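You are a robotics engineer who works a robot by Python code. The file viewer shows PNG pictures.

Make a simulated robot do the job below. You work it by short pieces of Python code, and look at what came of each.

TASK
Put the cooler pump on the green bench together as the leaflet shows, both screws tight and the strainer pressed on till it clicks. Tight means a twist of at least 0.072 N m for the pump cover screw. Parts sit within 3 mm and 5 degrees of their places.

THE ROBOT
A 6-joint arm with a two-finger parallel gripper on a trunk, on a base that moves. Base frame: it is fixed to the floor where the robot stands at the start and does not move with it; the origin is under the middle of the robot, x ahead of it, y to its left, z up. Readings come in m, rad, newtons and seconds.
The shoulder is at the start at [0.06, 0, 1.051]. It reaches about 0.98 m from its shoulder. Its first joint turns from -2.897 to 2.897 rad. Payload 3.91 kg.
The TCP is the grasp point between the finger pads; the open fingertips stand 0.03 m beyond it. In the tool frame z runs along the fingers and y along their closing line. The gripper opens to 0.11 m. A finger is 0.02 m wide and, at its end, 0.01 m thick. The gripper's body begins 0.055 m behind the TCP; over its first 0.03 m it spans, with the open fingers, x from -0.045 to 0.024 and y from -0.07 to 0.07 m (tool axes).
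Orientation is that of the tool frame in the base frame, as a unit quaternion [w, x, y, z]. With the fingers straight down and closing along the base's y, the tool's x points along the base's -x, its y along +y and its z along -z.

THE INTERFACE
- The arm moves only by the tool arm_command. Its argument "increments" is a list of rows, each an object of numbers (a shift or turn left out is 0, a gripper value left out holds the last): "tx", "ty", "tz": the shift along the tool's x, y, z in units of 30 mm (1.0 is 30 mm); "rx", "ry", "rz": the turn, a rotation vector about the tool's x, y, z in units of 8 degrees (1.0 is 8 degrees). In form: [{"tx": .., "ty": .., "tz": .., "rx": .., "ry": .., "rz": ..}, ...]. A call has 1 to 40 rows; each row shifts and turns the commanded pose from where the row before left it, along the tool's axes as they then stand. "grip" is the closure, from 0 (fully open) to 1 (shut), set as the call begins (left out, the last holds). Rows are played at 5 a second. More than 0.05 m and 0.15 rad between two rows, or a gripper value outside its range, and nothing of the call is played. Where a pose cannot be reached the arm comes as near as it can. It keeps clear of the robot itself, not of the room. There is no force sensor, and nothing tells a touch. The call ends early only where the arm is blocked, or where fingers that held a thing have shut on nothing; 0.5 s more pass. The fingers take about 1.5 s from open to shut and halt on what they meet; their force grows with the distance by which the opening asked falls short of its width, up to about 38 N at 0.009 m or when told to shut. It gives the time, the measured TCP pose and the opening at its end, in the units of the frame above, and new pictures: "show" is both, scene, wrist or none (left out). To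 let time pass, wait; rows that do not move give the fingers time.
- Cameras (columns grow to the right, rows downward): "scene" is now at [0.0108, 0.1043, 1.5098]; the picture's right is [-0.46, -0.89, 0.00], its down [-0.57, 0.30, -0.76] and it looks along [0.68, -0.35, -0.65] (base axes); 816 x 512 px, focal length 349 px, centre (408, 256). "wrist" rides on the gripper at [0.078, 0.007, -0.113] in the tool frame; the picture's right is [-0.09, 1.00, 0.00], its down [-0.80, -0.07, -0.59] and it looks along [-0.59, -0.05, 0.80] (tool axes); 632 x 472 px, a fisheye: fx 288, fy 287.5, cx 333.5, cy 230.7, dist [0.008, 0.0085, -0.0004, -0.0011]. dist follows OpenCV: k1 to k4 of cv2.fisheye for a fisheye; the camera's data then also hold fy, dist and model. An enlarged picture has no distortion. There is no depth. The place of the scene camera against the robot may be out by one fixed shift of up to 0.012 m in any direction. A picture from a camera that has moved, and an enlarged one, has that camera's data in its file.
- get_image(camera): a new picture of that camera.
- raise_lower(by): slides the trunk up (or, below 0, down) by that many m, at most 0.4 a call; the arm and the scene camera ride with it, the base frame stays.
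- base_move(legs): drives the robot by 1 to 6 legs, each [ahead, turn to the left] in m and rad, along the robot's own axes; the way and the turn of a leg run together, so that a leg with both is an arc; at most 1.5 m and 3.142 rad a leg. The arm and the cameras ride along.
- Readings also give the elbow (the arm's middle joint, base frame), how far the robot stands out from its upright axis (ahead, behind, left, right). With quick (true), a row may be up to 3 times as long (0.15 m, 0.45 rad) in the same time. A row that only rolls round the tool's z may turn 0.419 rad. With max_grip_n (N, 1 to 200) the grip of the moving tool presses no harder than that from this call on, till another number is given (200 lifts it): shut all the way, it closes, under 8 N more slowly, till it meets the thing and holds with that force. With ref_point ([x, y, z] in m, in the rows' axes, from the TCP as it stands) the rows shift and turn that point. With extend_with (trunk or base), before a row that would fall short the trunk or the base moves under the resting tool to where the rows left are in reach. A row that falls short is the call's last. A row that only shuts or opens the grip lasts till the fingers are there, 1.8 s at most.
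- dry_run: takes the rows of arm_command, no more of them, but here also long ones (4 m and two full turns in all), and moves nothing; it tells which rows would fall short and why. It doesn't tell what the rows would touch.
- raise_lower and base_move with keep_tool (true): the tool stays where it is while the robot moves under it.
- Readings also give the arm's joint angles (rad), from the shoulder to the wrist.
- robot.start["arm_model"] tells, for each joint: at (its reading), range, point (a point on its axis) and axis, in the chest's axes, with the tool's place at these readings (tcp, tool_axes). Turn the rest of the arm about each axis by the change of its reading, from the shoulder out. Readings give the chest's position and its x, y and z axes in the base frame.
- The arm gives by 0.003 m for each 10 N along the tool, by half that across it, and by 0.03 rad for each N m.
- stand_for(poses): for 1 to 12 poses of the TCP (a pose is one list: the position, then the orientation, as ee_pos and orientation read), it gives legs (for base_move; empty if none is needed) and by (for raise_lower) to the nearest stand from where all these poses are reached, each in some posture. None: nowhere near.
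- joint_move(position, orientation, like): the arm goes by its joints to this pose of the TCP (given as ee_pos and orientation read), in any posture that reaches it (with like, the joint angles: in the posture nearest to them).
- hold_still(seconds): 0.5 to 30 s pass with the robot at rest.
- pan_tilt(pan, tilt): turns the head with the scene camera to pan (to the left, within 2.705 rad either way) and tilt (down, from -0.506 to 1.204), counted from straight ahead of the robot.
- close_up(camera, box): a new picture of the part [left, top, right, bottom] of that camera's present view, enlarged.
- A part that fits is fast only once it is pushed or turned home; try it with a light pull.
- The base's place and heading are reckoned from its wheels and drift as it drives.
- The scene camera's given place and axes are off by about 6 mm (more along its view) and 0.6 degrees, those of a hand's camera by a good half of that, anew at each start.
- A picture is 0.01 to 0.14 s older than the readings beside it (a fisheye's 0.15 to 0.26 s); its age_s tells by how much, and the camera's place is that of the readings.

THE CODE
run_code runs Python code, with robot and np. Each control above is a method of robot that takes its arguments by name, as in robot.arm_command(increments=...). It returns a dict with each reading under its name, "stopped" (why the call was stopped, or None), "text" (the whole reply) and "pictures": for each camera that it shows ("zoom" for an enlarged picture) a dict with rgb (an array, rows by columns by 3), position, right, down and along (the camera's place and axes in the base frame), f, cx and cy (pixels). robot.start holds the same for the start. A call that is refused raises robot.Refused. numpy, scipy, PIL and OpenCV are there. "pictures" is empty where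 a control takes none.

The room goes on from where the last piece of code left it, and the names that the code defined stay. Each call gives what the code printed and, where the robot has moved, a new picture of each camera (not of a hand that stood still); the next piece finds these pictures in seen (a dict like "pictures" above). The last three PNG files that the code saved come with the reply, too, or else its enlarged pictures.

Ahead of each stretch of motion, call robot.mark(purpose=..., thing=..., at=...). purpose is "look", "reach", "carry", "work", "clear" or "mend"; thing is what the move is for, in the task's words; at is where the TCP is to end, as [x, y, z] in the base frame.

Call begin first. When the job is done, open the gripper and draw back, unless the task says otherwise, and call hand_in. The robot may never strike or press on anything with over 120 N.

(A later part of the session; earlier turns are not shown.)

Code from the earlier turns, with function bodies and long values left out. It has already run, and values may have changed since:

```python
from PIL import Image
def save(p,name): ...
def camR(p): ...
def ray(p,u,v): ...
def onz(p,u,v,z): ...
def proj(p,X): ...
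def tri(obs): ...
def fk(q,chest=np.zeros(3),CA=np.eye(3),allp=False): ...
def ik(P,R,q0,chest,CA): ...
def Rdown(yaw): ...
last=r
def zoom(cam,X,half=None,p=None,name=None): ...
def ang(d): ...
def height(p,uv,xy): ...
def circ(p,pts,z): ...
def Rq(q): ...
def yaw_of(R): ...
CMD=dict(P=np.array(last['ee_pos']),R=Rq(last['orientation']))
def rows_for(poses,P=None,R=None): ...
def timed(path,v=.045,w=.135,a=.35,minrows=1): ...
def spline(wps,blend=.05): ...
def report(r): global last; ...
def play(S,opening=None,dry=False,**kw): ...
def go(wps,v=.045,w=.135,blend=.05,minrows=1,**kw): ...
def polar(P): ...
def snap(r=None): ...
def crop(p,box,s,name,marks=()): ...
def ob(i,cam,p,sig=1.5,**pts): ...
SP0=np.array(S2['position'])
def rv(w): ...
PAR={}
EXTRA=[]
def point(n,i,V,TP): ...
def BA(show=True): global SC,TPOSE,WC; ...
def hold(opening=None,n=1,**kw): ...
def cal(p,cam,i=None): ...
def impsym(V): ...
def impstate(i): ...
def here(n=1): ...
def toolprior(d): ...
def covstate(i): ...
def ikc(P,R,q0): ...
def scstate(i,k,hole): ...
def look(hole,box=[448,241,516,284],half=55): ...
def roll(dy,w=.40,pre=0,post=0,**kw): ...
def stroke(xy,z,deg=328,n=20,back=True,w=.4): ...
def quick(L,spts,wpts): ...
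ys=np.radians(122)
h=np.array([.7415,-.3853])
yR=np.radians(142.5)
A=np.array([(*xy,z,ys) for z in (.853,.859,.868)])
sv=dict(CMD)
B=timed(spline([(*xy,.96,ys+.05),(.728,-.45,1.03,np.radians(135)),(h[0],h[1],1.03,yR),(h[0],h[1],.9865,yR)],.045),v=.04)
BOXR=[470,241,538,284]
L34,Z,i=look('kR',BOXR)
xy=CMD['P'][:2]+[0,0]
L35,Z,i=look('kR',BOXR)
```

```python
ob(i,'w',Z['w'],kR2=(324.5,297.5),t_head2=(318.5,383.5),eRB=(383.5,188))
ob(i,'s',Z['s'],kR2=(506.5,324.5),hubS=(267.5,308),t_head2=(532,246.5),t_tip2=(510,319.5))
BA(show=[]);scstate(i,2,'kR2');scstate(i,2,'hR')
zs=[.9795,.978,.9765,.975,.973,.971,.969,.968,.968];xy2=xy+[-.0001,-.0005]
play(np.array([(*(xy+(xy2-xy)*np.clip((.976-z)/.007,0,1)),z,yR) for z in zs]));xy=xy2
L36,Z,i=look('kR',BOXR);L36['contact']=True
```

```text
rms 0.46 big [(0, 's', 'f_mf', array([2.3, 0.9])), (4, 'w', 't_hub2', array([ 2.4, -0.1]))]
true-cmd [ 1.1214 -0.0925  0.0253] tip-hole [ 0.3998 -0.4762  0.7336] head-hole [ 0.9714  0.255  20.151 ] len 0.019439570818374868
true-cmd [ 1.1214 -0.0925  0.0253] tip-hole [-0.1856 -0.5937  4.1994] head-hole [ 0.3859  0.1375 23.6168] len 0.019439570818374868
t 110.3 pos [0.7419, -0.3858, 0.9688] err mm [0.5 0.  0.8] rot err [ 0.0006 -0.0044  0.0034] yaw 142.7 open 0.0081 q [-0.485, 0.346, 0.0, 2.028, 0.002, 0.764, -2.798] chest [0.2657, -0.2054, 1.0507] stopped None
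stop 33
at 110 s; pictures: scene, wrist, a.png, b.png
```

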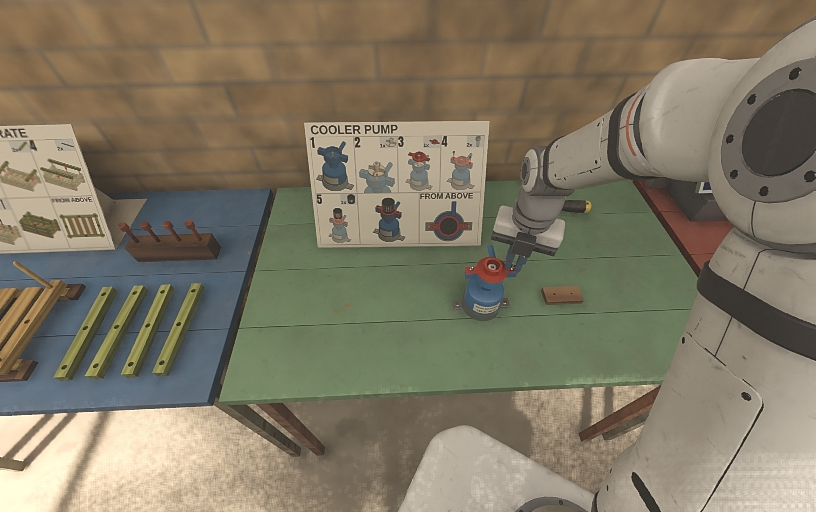

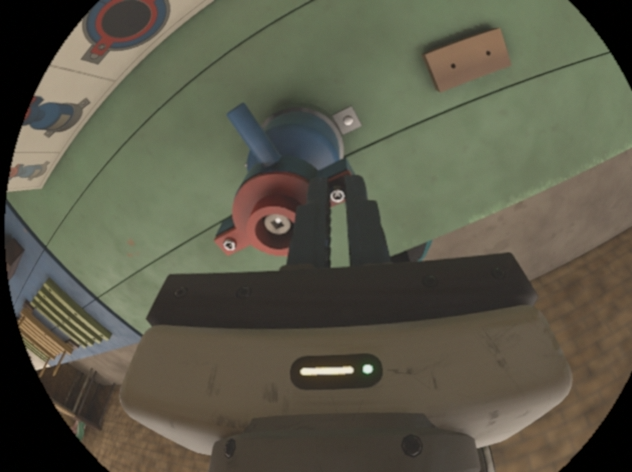

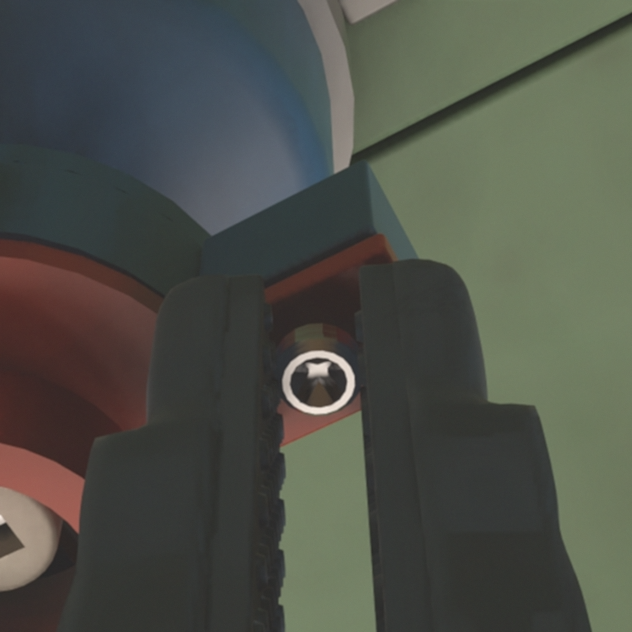

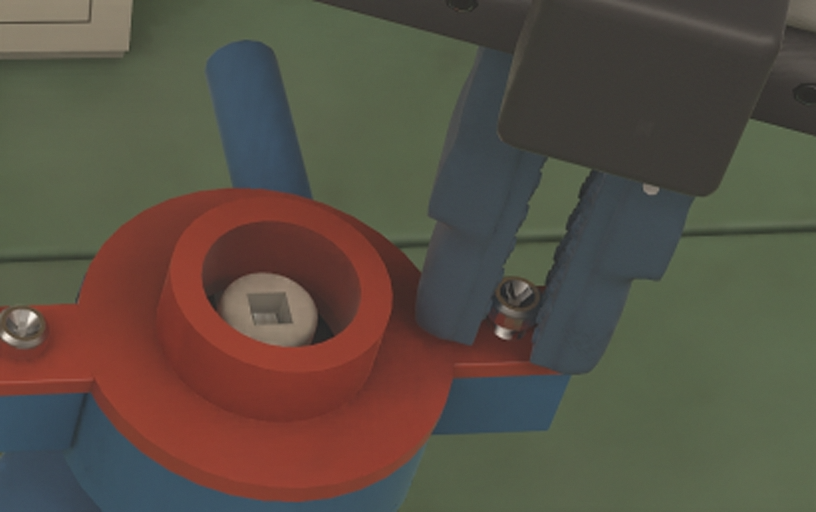

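```python
print(height(cal(Z['s'],'s'),(517,292.5),PAR['hR']+[.0002,-.0003,0]))
robot.mark(purpose='work',thing='second screw',at=[*xy,.967])
roll(np.radians(-328),w=.35,post=1)
save(robot.close_up(camera='wrist',box=[312,175,364,214])['pictures']['zoom'],'c.png')
roll(np.radians(328),opening=.0145,pre=2,post=1)
BOXR=[484,236,552,279]
L37,Z,i=look('kR',BOXR)
```

```text
(np.float64(0.9440586156043679), np.float64(0.00012100733943067992))
t 114.3 pos [0.7431, -0.3875, 0.9678] err mm [ 1.7 -1.7 -0.2] rot err [ 0.0019 -0.0021  0.002 ] yaw 174.61 open 0.0081 q [-0.487, 0.349, 0.0, 2.026, 0.003, 0.766, 2.927] chest [0.2655, -0.2056, 1.0506] stopped None
t 118.8 pos [0.7426, -0.3875, 0.9679] err mm [ 1.2 -1.7 -0.1] rot err [0.0006 0.0019 0.0072] yaw 142.91 open 0.0151 q [-0.487, 0.347, 0.0, 2.026, 0.0, 0.768, -2.798] chest [0.2655, -0.2056, 1.0507] stopped None
stop 34
at 119 s; pictures: scene, wrist, c.png, a.png, b.png
```

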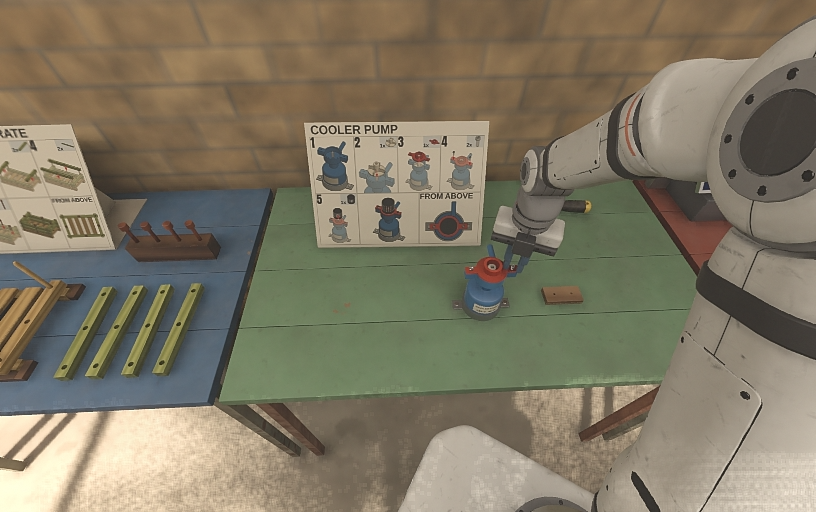

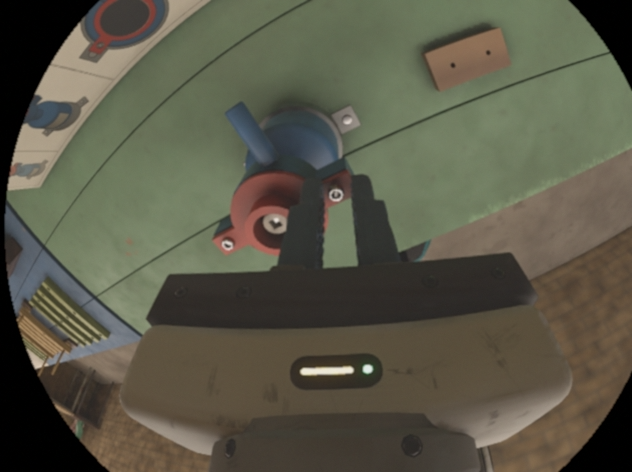

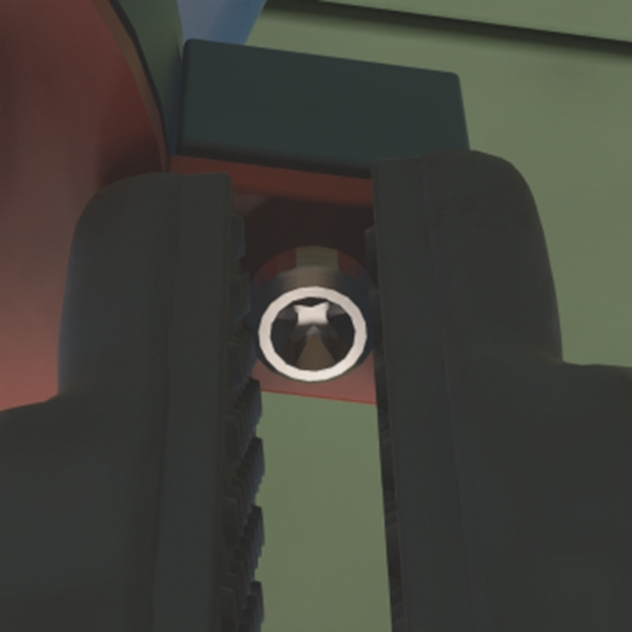

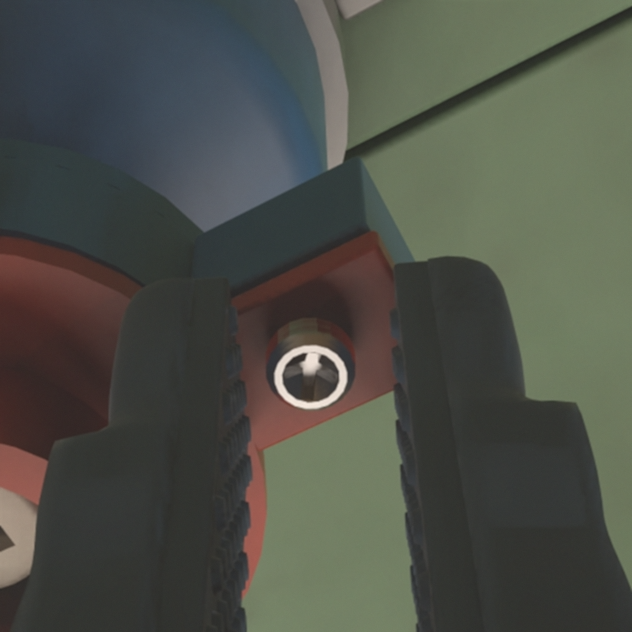

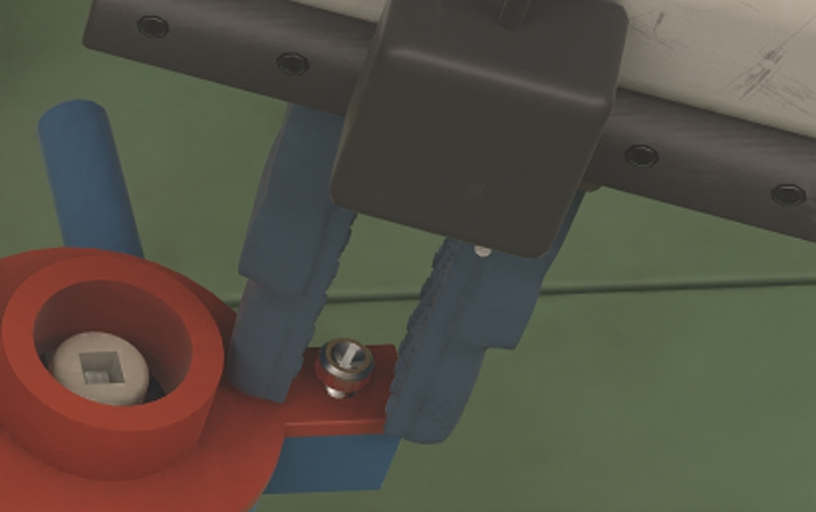

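```python
ob(i,'w',Z['w'],m2=(311,377))
ob(i,'s',Z['s'],hubS=(100,367.5),m2=(347.5,355),t_b1=(788,195),t_b2=(641.5,156),t_b3=(292,64),t_b4=(152.5,26.5));PAR['m2']=PAR['hR']+[0,0,.01]
BA(show=['m2','m1','m1b','kR','kL','t_b1','t_b2','t_b3','t_b4']);P,R=TPOSE[i];print(P,(P-CMD['P'])*1e3,(P-PAR['m2'])*1e3)
assert PAR['m2'][2]<.9436
xy=xy+(PAR['m2']-P)[:2]*.8
def stroke(xy,z,znext=None,deg=328,n=20,back=True,w=.4):
    play(np.array([(*xy,z,CMD['yaw'])]*4),opening=0.,max_grip_n=n)
    assert .006<last['opening']<.0095
    e0=robot.close_up(camera='wrist',box=[312,175,364,214])['pictures']['zoom']
    roll(np.radians(-deg),w=w,post=1)
    e=robot.close_up(camera='wrist',box=[312,175,364,214])['pictures']['zoom']
    if back: roll(np.radians(deg),opening=.0145,pre=2,post=1)
    return np.hstack([e0['rgb'][200:420,200:420],e['rgb'][200:420,200:420]])
a=stroke(xy,.9678);b=stroke(xy,.9675)
Image.fromarray(np.vstack([a,b]).astype(np.uint8)).save('c.png')
L38,Z,i=look('kR',BOXR)
```

```text
rms 0.46 big [(0, 's', 'f_mf', array([2.3, 1. ])), (4, 'w', 't_hub2', array([ 2.4, -0.1]))]
kL [ 0.7616 -0.3055  0.9365] [0.19 0.18 0.62]
kR [ 0.7418 -0.3851  0.9362] [0.2  0.21 0.62]
t_b1 [-0.0221  0.046  -0.063 ] [1.51 0.29 1.79]
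t_b2 [-0.0219  0.0253 -0.0628] [1.42 0.22 1.7 ]
t_b3 [-0.0217 -0.0253 -0.0626] [2.51 0.19 2.86]
t_b4 [-0.0207 -0.0461 -0.0616] [3.02 0.24 3.43]
m1 [ 0.7621 -0.3061  0.9439] [0.2  0.19 0.63]
m1b [ 0.7625 -0.3062  0.9401] [0.31 0.3  0.7 ]
m2 [ 0.7424 -0.3855  0.943 ] [0.33 0.32 0.75]
[ 0.7418 -0.3859  0.9679] [ 0.3802 -0.1345 -0.0578] [-0.591  -0.4725 24.9469]
t 120.2 pos [0.7418, -0.3854, 0.9691] err mm [-0.1  0.   1.3] rot err [0.0006 0.0019 0.0072] yaw 142.91 open 0.0079 q [-0.487, 0.347, 0.0, 2.025, 0.0, 0.771, -2.798] chest [0.2654, -0.2056, 1.0507] stopped None
t 123.8 pos [0.7415, -0.3849, 0.968] err mm [-0.4  0.5  0.2] rot err [ 0.0039 -0.0022 -0.    ] yaw 174.5 open 0.0079 q [-0.485, 0.347, 0.0, 2.028, 0.005, 0.764, 2.927] chest [0.2657, -0.2054, 1.0506] stopped None
t 128.1 pos [0.7414, -0.3848, 0.9685] err mm [-0.5  0.6  0.7] rot err [-0.0038  0.0013  0.0072] yaw 142.91 open 0.0149 q [-0.489, 0.347, 0.0, 2.026, -0.003, 0.77, -2.794] chest [0.2654, -0.2056, 1.0506] stopped None
t 129.5 pos [0.7414, -0.3847, 0.9679] err mm [-0.5  0.7  0.4] rot err [-0.0032 -0.0031  0.0053] yaw 142.8 open 0.0079 q [-0.489, 0.346, 0.0, 2.03, -0.003, 0.763, -2.794] chest [0.2657, -0.2057, 1.0506] stopped None
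t 133.7 pos [0.7423, -0.3853, 0.9671] err mm [ 0.4  0.1 -0.4] rot err [0.0041 0.0018 0.008 ] yaw 174.96 open 0.0079 q [-0.485, 0.349, 0.0, 2.026, 0.005, 0.768, 2.922] chest [0.2657, -0.2057, 1.0506] stopped None
t 138.2 pos [0.7438, -0.3865, 0.9684] err mm [ 1.9 -1.1  0.9] rot err [0.0006 0.0019 0.0028] yaw 142.66 open 0.0151 q [-0.489, 0.349, 0.0, 2.023, -0.002, 0.771, -2.794] chest [0.2655, -0.2057, 1.0506] stopped None
stop 35
at 138 s; pictures: scene, wrist, c.png, a.png, b.png
```

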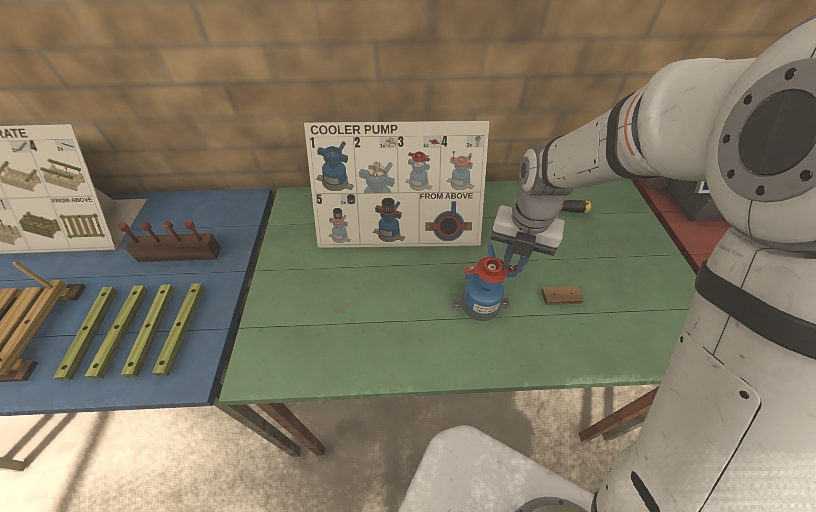

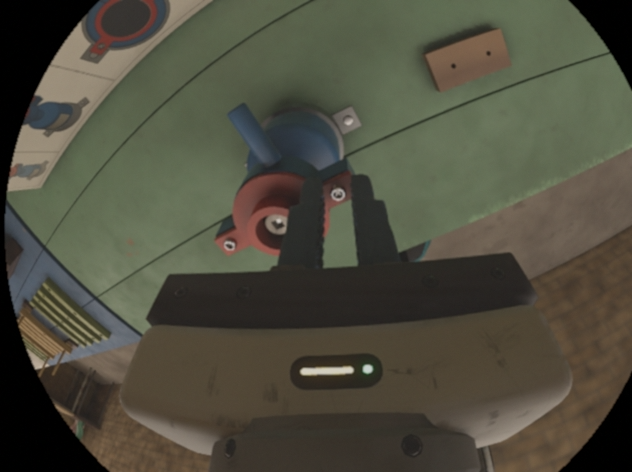

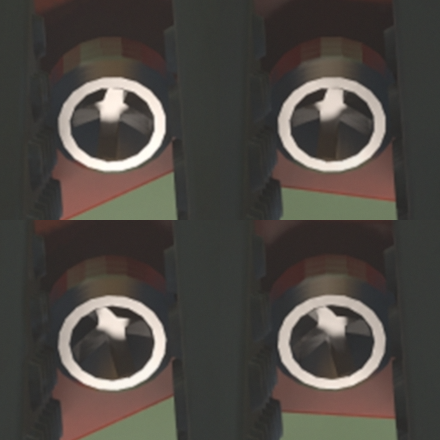

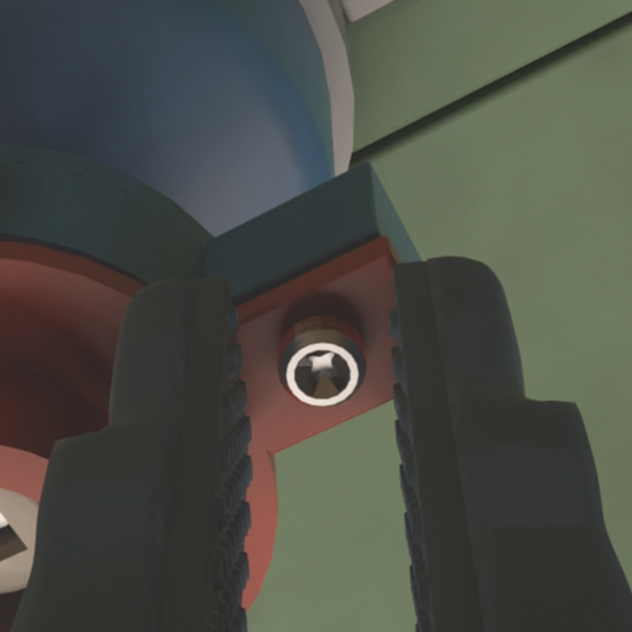

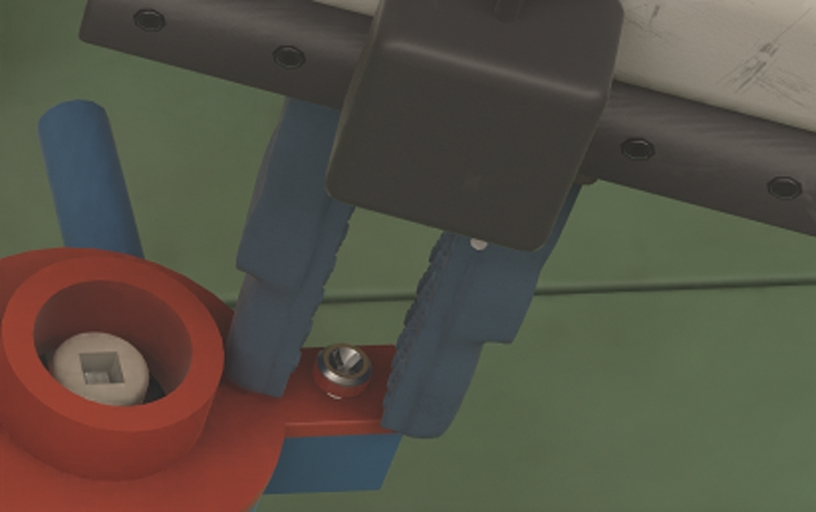

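```python
zh=height(cal(Z['s'],'s'),(344.5,359.5),PAR['m2'])[0];print(zh)
P=quick(L38,dict(t_b1=(784.5,188),t_b2=(637.5,149),t_b3=(289,57),t_b4=(149.5,20)),[(np.r_[PAR['m2'][:2],zh],(322.5,374.5))]);print(P-PAR['m2'])
xy=xy+[-.0002,0]
a=stroke(xy,.967)
Image.fromarray(a.astype(np.uint8)).save('c.png')
L39,Z,i=look('kR',BOXR)
```

```text
0.9416395840742793
true [ 0.7429 -0.3857  0.9683] true-cmd [ 1.0147 -0.3073  0.7598] tips above cover 1.78 res 1.4
[ 0.0005 -0.0003  0.0253]
t 140.1 pos [0.7434, -0.3859, 0.9689] err mm [ 1.7 -0.5  1.9] rot err [0.     0.     0.0028] yaw 142.66 open 0.0071 q [-0.487, 0.347, 0.0, 2.023, -0.002, 0.771, -2.794] chest [0.2653, -0.2056, 1.0507] stopped None
t 143.7 pos [0.7425, -0.3861, 0.9677] err mm [ 0.8 -0.7  0.7] rot err [-0.002   0.0001 -0.    ] yaw 174.5 open 0.0071 q [-0.489, 0.347, 0.0, 2.026, -0.002, 0.768, 2.934] chest [0.2653, -0.2058, 1.0506] stopped None
t 148.4 pos [0.742, -0.3848, 0.968] err mm [0.3 0.6 1. ] rot err [0.0006 0.0019 0.0028] yaw 142.66 open 0.0144 q [-0.487, 0.351, 0.0, 2.028, 0.002, 0.766, -2.794] chest [0.2655, -0.2056, 1.0506] stopped None
stop 36
at 148 s; pictures: scene, wrist, c.png, a.png, b.png
```

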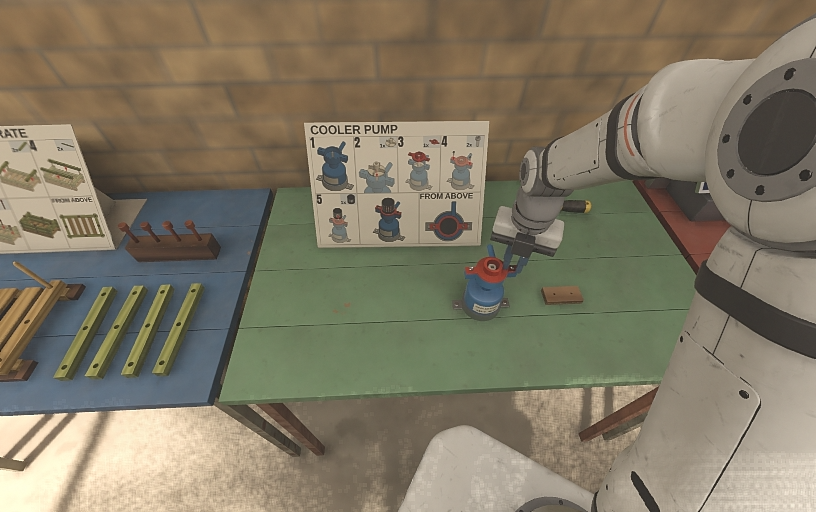

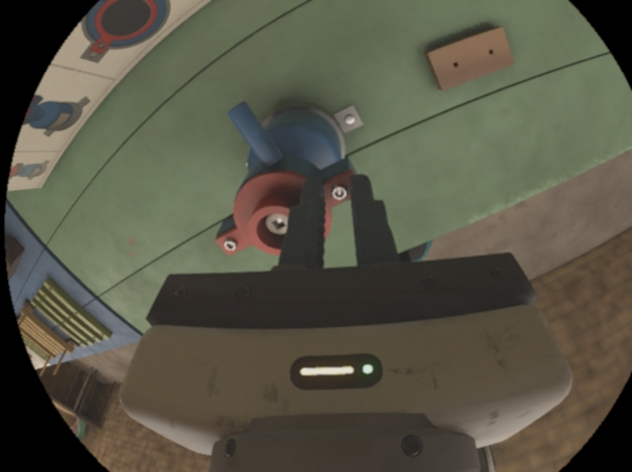

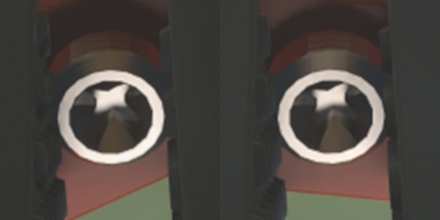

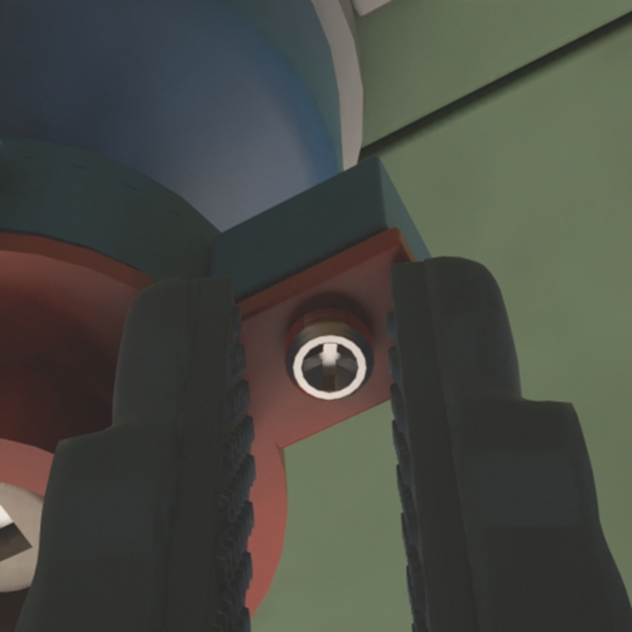

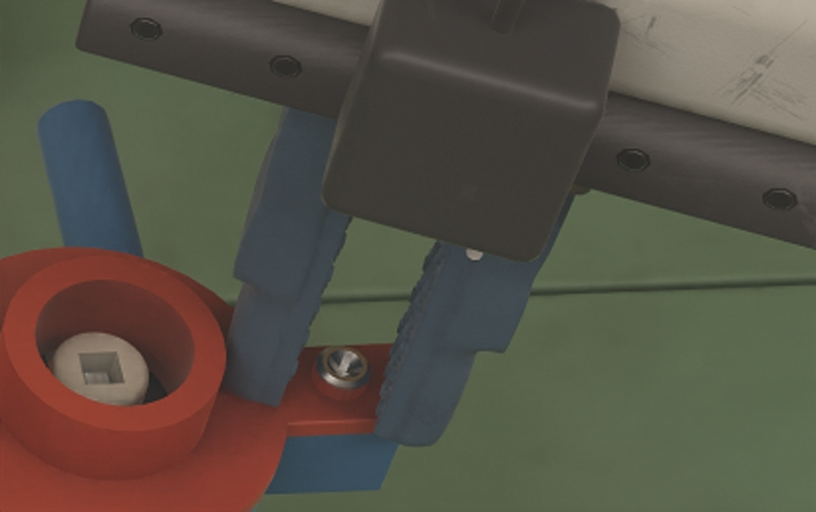

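```python
zh=height(cal(Z['s'],'s'),(343.5,362),PAR['m2'])[0];print(zh)
P=quick(L39,dict(t_b1=(779.5,199),t_b2=(632.5,159.5),t_b3=(285.5,66),t_b4=(146,29)),[(np.r_[PAR['m2'][:2],zh],(329.5,367.5))]);print(P-PAR['m2'])
def eye(): return np.asarray(robot.close_up(camera='wrist',box=[312,175,364,214])['pictures']['zoom']['rgb'])[200:420,200:420]
def strip(E,name='c.png'): Image.fromarray(np.hstack(E).astype(np.uint8)).resize((len(E)*330,330),Image.BICUBIC).save(name)
xy=xy+[-.0001,-.0005]
play(np.array([(*xy,.967,CMD['yaw'])]*4),opening=0.,max_grip_n=20);E=[eye()]
for d in (165,83):
    roll(np.radians(-d),w=.4,post=1);E.append(eye())
strip(E)
```

```text
0.9409432213967476
true [ 0.7423 -0.3848  0.9671] true-cmd [0.6698 0.6624 0.1239] tips above cover 0.64 res 3.0
[-0.      0.0007  0.0241]
t 149.7 pos [0.7428, -0.3852, 0.9669] err mm [ 1.2  0.7 -0.1] rot err [0.0013 0.0038 0.0053] yaw 142.8 open 0.0075 q [-0.487, 0.349, 0.0, 2.026, -0.002, 0.77, -2.794] chest [0.2655, -0.2056, 1.0507] stopped None
t 152.0 pos [0.7429, -0.3853, 0.9667] err mm [ 1.3  0.6 -0.3] rot err [0.0024 0.0016 0.0022] yaw -22.37 open 0.0074 q [-0.487, 0.349, 0.0, 2.026, 0.002, 0.768, 0.082] chest [0.2655, -0.2056, 1.0506] stopped None
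t 153.8 pos [0.7428, -0.3855, 0.9667] err mm [ 1.2  0.4 -0.3] rot err [0.0016 0.0012 0.0023] yaw -105.37 open 0.0074 q [-0.485, 0.349, 0.0, 2.026, 0.002, 0.768, 1.531] chest [0.2655, -0.2056, 1.0506] stopped None
at 154 s; pictures: scene, wrist, c.png
```

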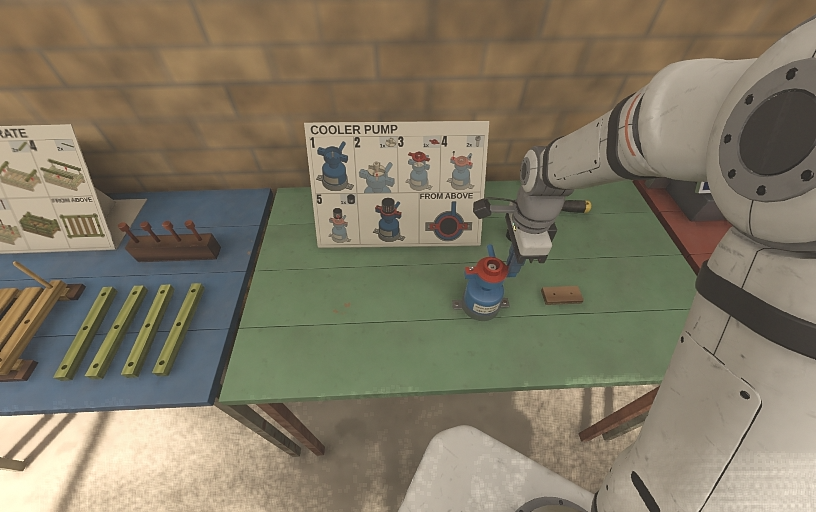

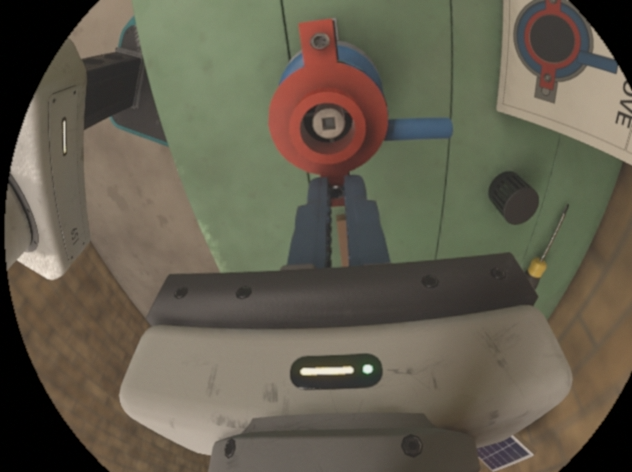

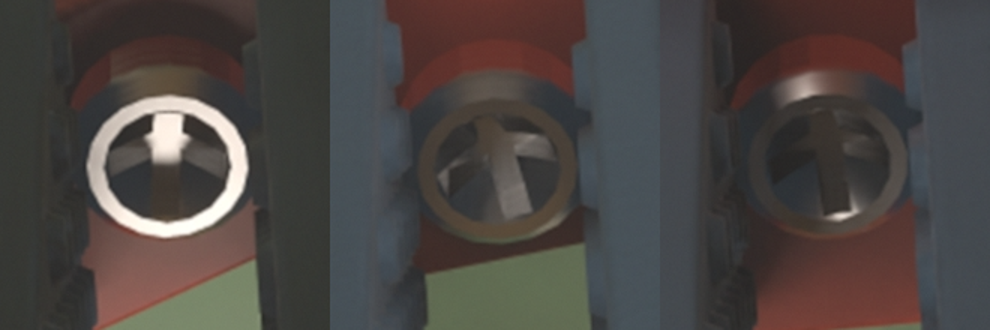

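```python
hold(0.,n=2,max_grip_n=200);E.append(eye())
for d in (40,40):
    roll(np.radians(-d),w=.2,post=1);E.append(eye())
strip(E[2:])
L40,Z,i=look('kR',BOXR);L40['contact']=True
```

```text
t 154.2 pos [0.7428, -0.3855, 0.9667] err mm [ 1.2  0.4 -0.3] rot err [0.0016 0.0012 0.0023] yaw -105.37 open 0.0074 q [-0.485, 0.349, 0.0, 2.026, 0.002, 0.768, 1.532] chest [0.2655, -0.2056, 1.0506] stopped None
t 155.8 pos [0.7403, -0.387, 0.9672] err mm [-1.3 -1.1  0.2] rot err [0.0019 0.0006 0.0053] yaw -145.2 open 0.0077 q [-0.485, 0.347, 0.0, 2.028, 0.002, 0.768, 2.227] chest [0.2654, -0.2056, 1.0506] stopped None
t 157.3 pos [0.7408, -0.3867, 0.9672] err mm [-0.8 -0.8  0.2] rot err [0.0082 0.0036 0.002 ] yaw 174.61 open 0.0077 q [-0.483, 0.351, 0.0, 2.025, 0.009, 0.771, 2.923] chest [0.2654, -0.2054, 1.0506] stopped None
stop 37
at 157 s; pictures: scene, wrist, c.png, a.png, b.png
```

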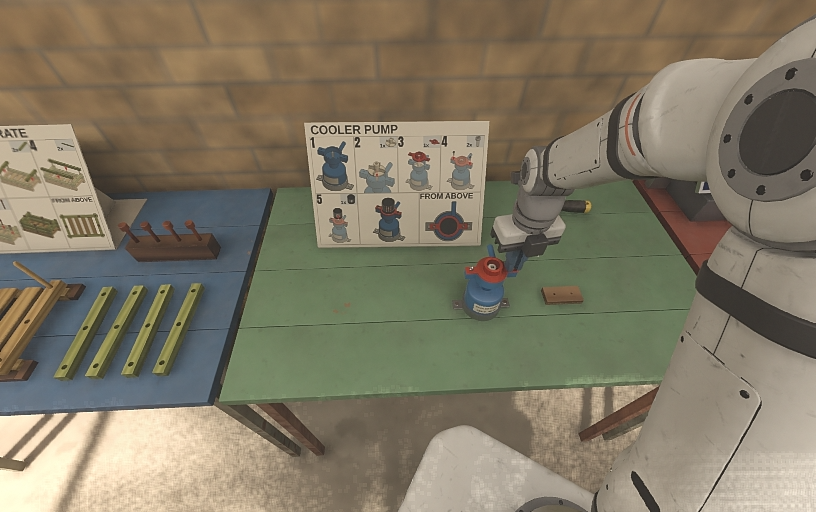

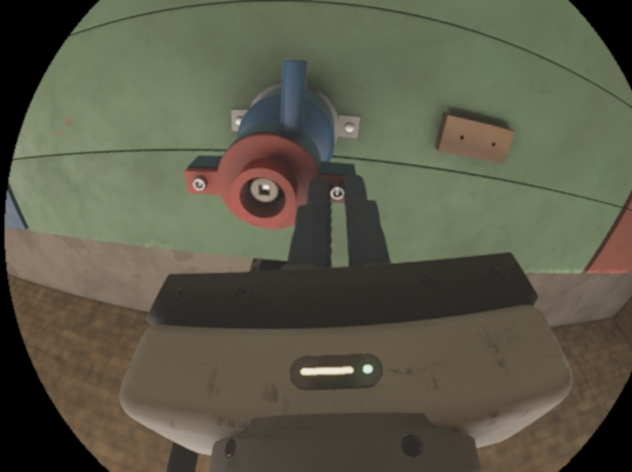

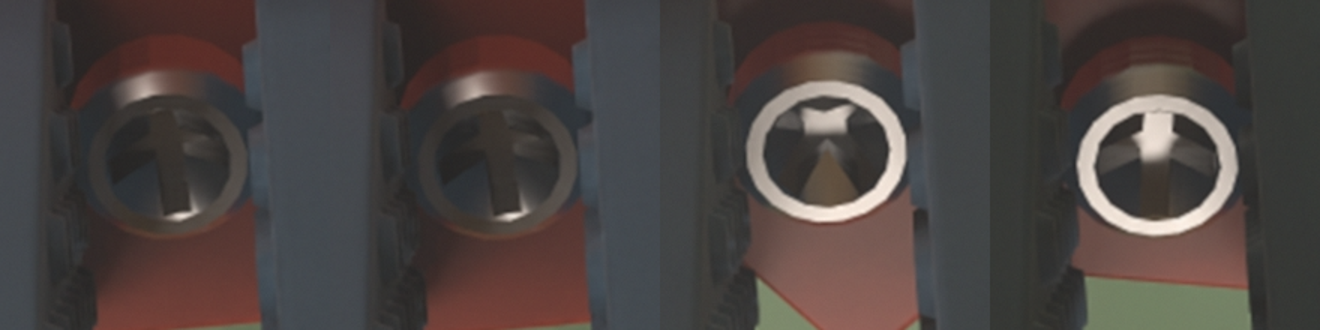

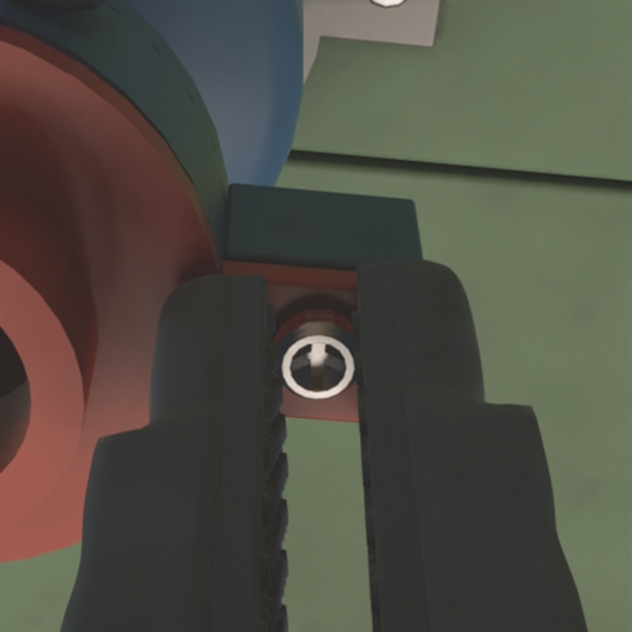

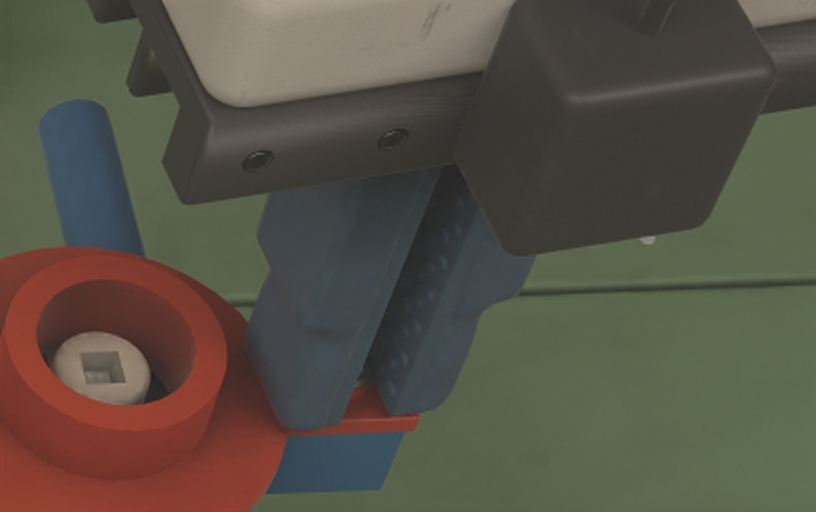

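```python
E=[eye()];PULL=[]
for z in (.970,.973):
    play(np.array([(*xy,z,CMD['yaw'])]*2));E.append(eye())
    d=snap();d['contact']=True;d['Z']['s']=robot.close_up(camera='scene',box=BOXR)['pictures']['zoom'];d['Z']['w']=robot.close_up(camera='wrist',box=[282,145,392,227])['pictures']['zoom'];PULL.append(d)
    print('sway',(d['S']['position']-SP0)*1e3,'cam z',d['W']['position'][2]-.1133)
    if last['stopped'] or last['opening']<.005: break
strip(E);save(PULL[0]['Z']['s'],'a.png');save(PULL[-1]['Z']['s'],'b.png')
```

```text
t 157.7 pos [0.7408, -0.3867, 0.9672] err mm [-0.8 -0.8 -2.8] rot err [ 0.0082  0.0036 -0.    ] yaw 174.5 open 0.0076 q [-0.483, 0.349, 0.0, 2.025, 0.009, 0.771, 2.923] chest [0.2658, -0.2055, 1.0505] stopped None
sway [ 0.7  0.2 -0.2] cam z 0.9669000000000001
t 158.2 pos [0.7427, -0.3857, 0.9684] err mm [ 1.1  0.2 -4.6] rot err [ 0.0083  0.0056 -0.    ] yaw 174.5 open 0.0076 q [-0.483, 0.347, 0.0, 2.025, 0.009, 0.775, 2.925] chest [0.2667, -0.2057, 1.0505] stopped None
sway [ 1.5 -0.2 -0.4] cam z 0.9668000000000001
at 158 s; pictures: scene, wrist, c.png, a.png, b.png
```

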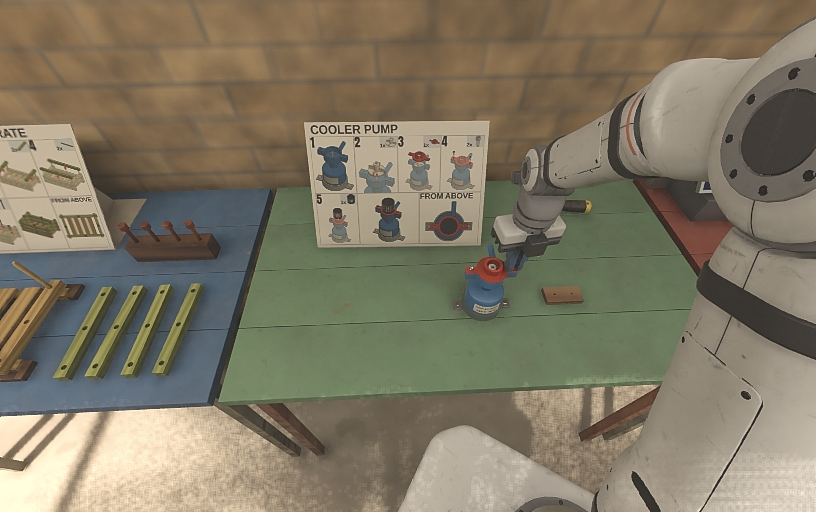

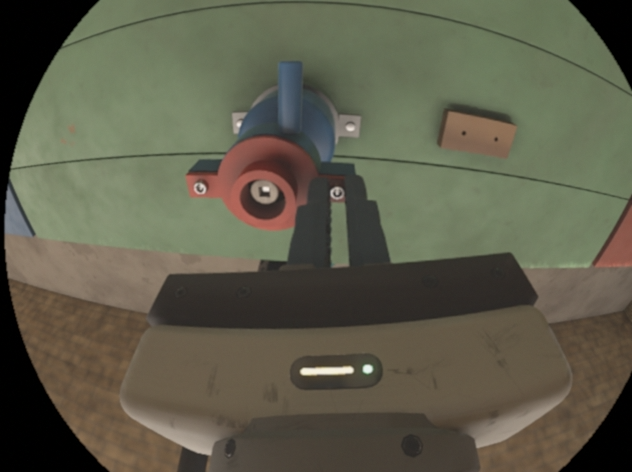

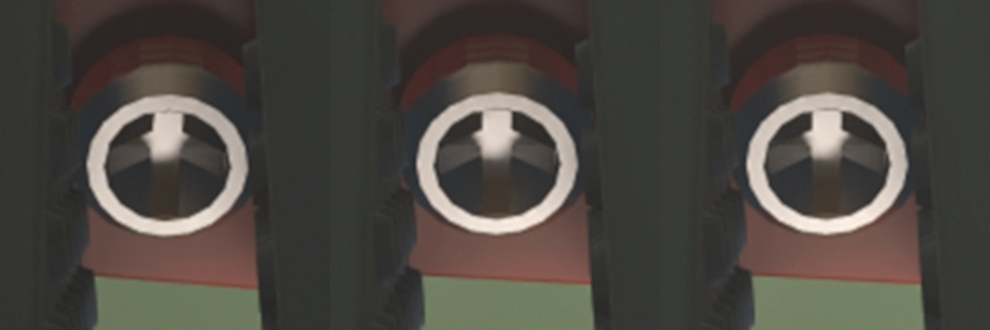

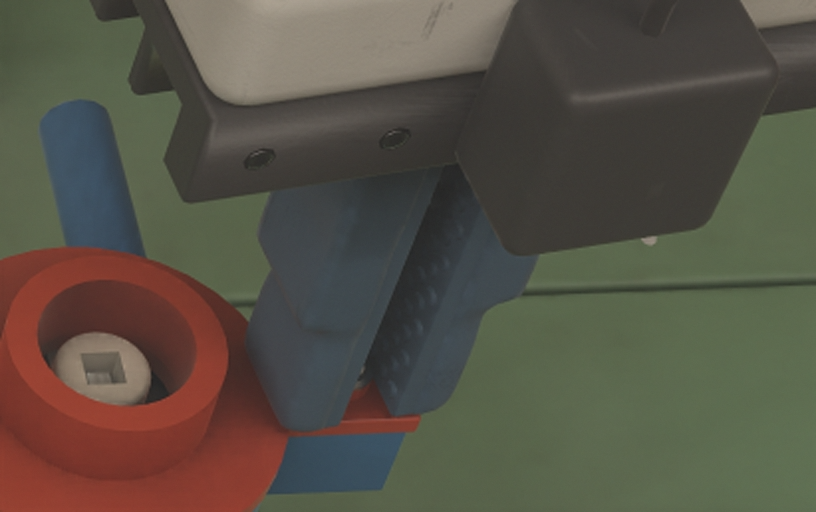

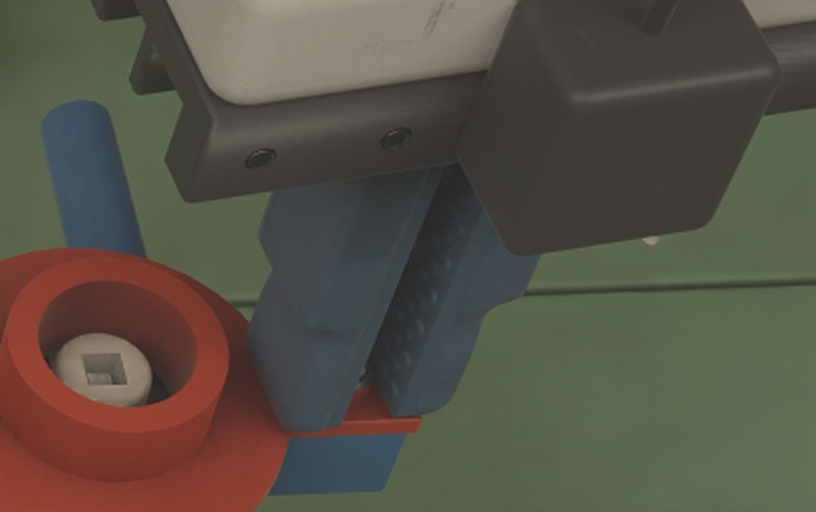

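```python
play(np.array([(*xy,.9765,CMD['yaw'])]*3));E.append(eye())
d=snap();d['contact']=True;d['Z']['s']=robot.close_up(camera='scene',box=BOXR)['pictures']['zoom'];PULL.append(d)
print('sway',(d['S']['position']-SP0)*1e3,'cam z',d['W']['position'][2]-.1133)
strip(E);save(d['Z']['s'],'b.png')
```

```text
t 159.2 pos [0.7425, -0.3867, 0.9763] err mm [ 0.9 -0.8 -0.2] rot err [0.0041 0.0018 0.004 ] yaw 174.73 open 0.0 q [-0.485, 0.335, 0.0, 2.018, 0.005, 0.792, 2.925] chest [0.2664, -0.2063, 1.0509] stopped None
sway [-0.1  0.1  0.1] cam z 0.9769000000000001
at 159 s; pictures: scene, wrist, c.png, b.png
```

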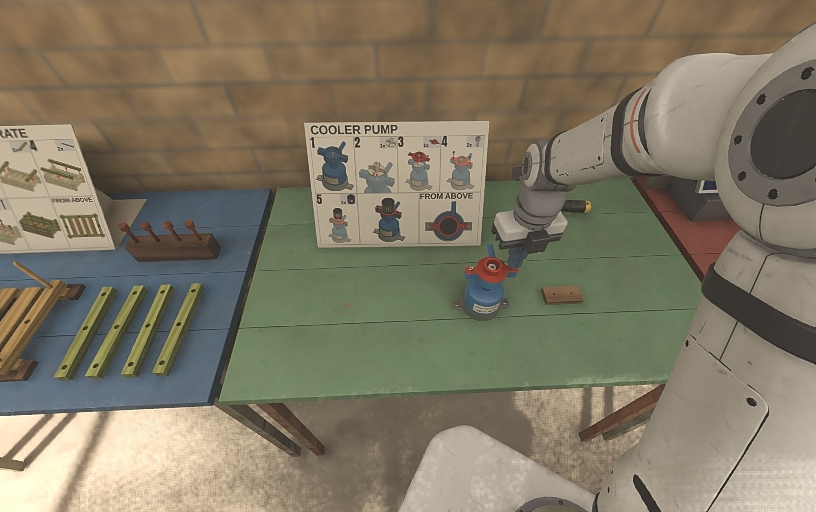

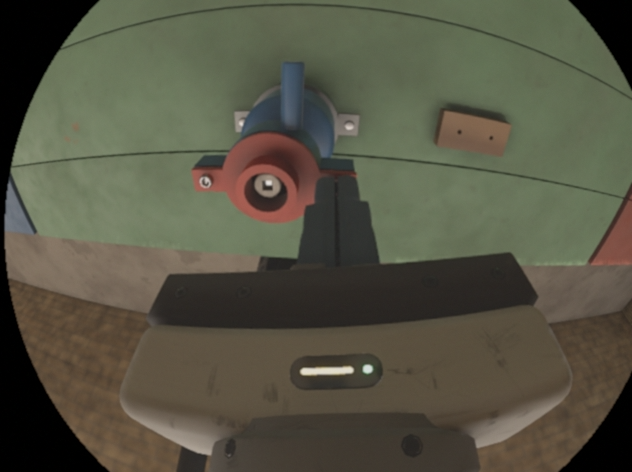

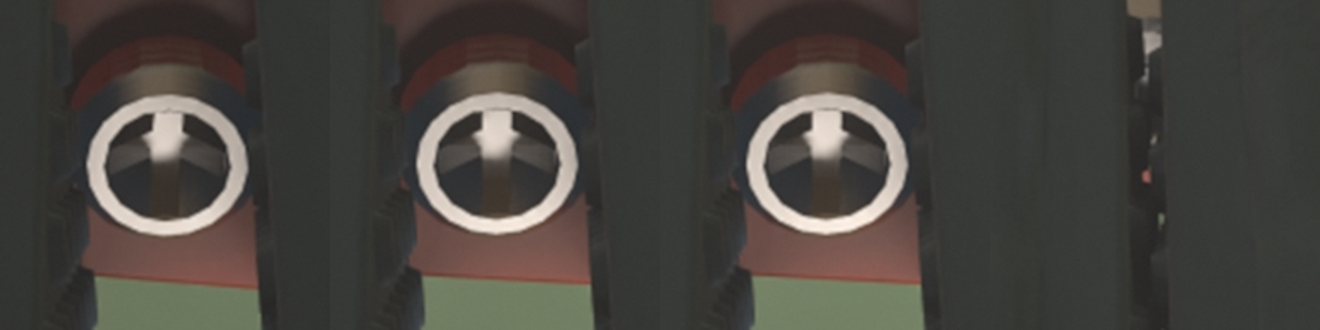

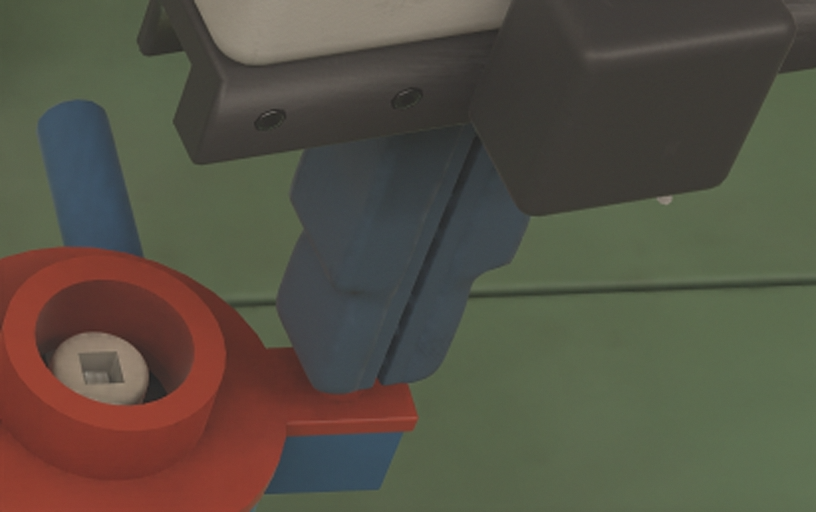

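```python
XY2=xy.copy();xy=np.array([.7619,-.3060]);y0=CMD['yaw'];yL=np.radians(153)
robot.mark(purpose='reach',thing='first screw',at=[*xy,.967])
def cross(xy,yaw,zend=.9735,n=18,**kw):
    y0=CMD['yaw'];p0=CMD['P']
    pa=spline([(p0[0],p0[1],.997,0),(*xy,.997,0),(*xy,zend,0)],.012)[:,:3];s=np.r_[0,np.cumsum(np.linalg.norm(np.diff(pa,axis=0),axis=1)+1e-12)]
    k=np.arange(n);st=np.minimum(1,np.minimum((k+1)*.4,(n-k)*.3));u=np.cumsum(st)/st.sum()
    S=np.c_[np.array([np.interp(u*s[-1],s,pa[:,j]) for j in range(3)]).T,y0+(yaw-y0)*u]
    assert np.abs(np.diff(S[:,3])).max()<.42
    return play(np.vstack([S,S[-1:],S[-1:]]),quick=True,**kw)
cross(xy,yL,opening=.0155)
BOXL=[448,241,516,284]
L41,Z,i=look('kL',BOXL)
Z['w2']=zoom('wrist',PAR['m2'],half=26,p=L41['W'],name='c.png')
```

```text
t 163.4 pos [0.763, -0.3072, 0.9731] err mm [ 1.1 -1.2 -0.4] rot err [0.0009 0.0039 0.007 ] yaw 153.4 open 0.0153 q [-0.667, 0.346, 0.0, 2.012, 0.0, 0.787, -2.803] chest [0.2668, -0.2064, 1.0508] stopped None
stop 41
at 163 s; pictures: scene, wrist, a.png, b.png, c.png
```

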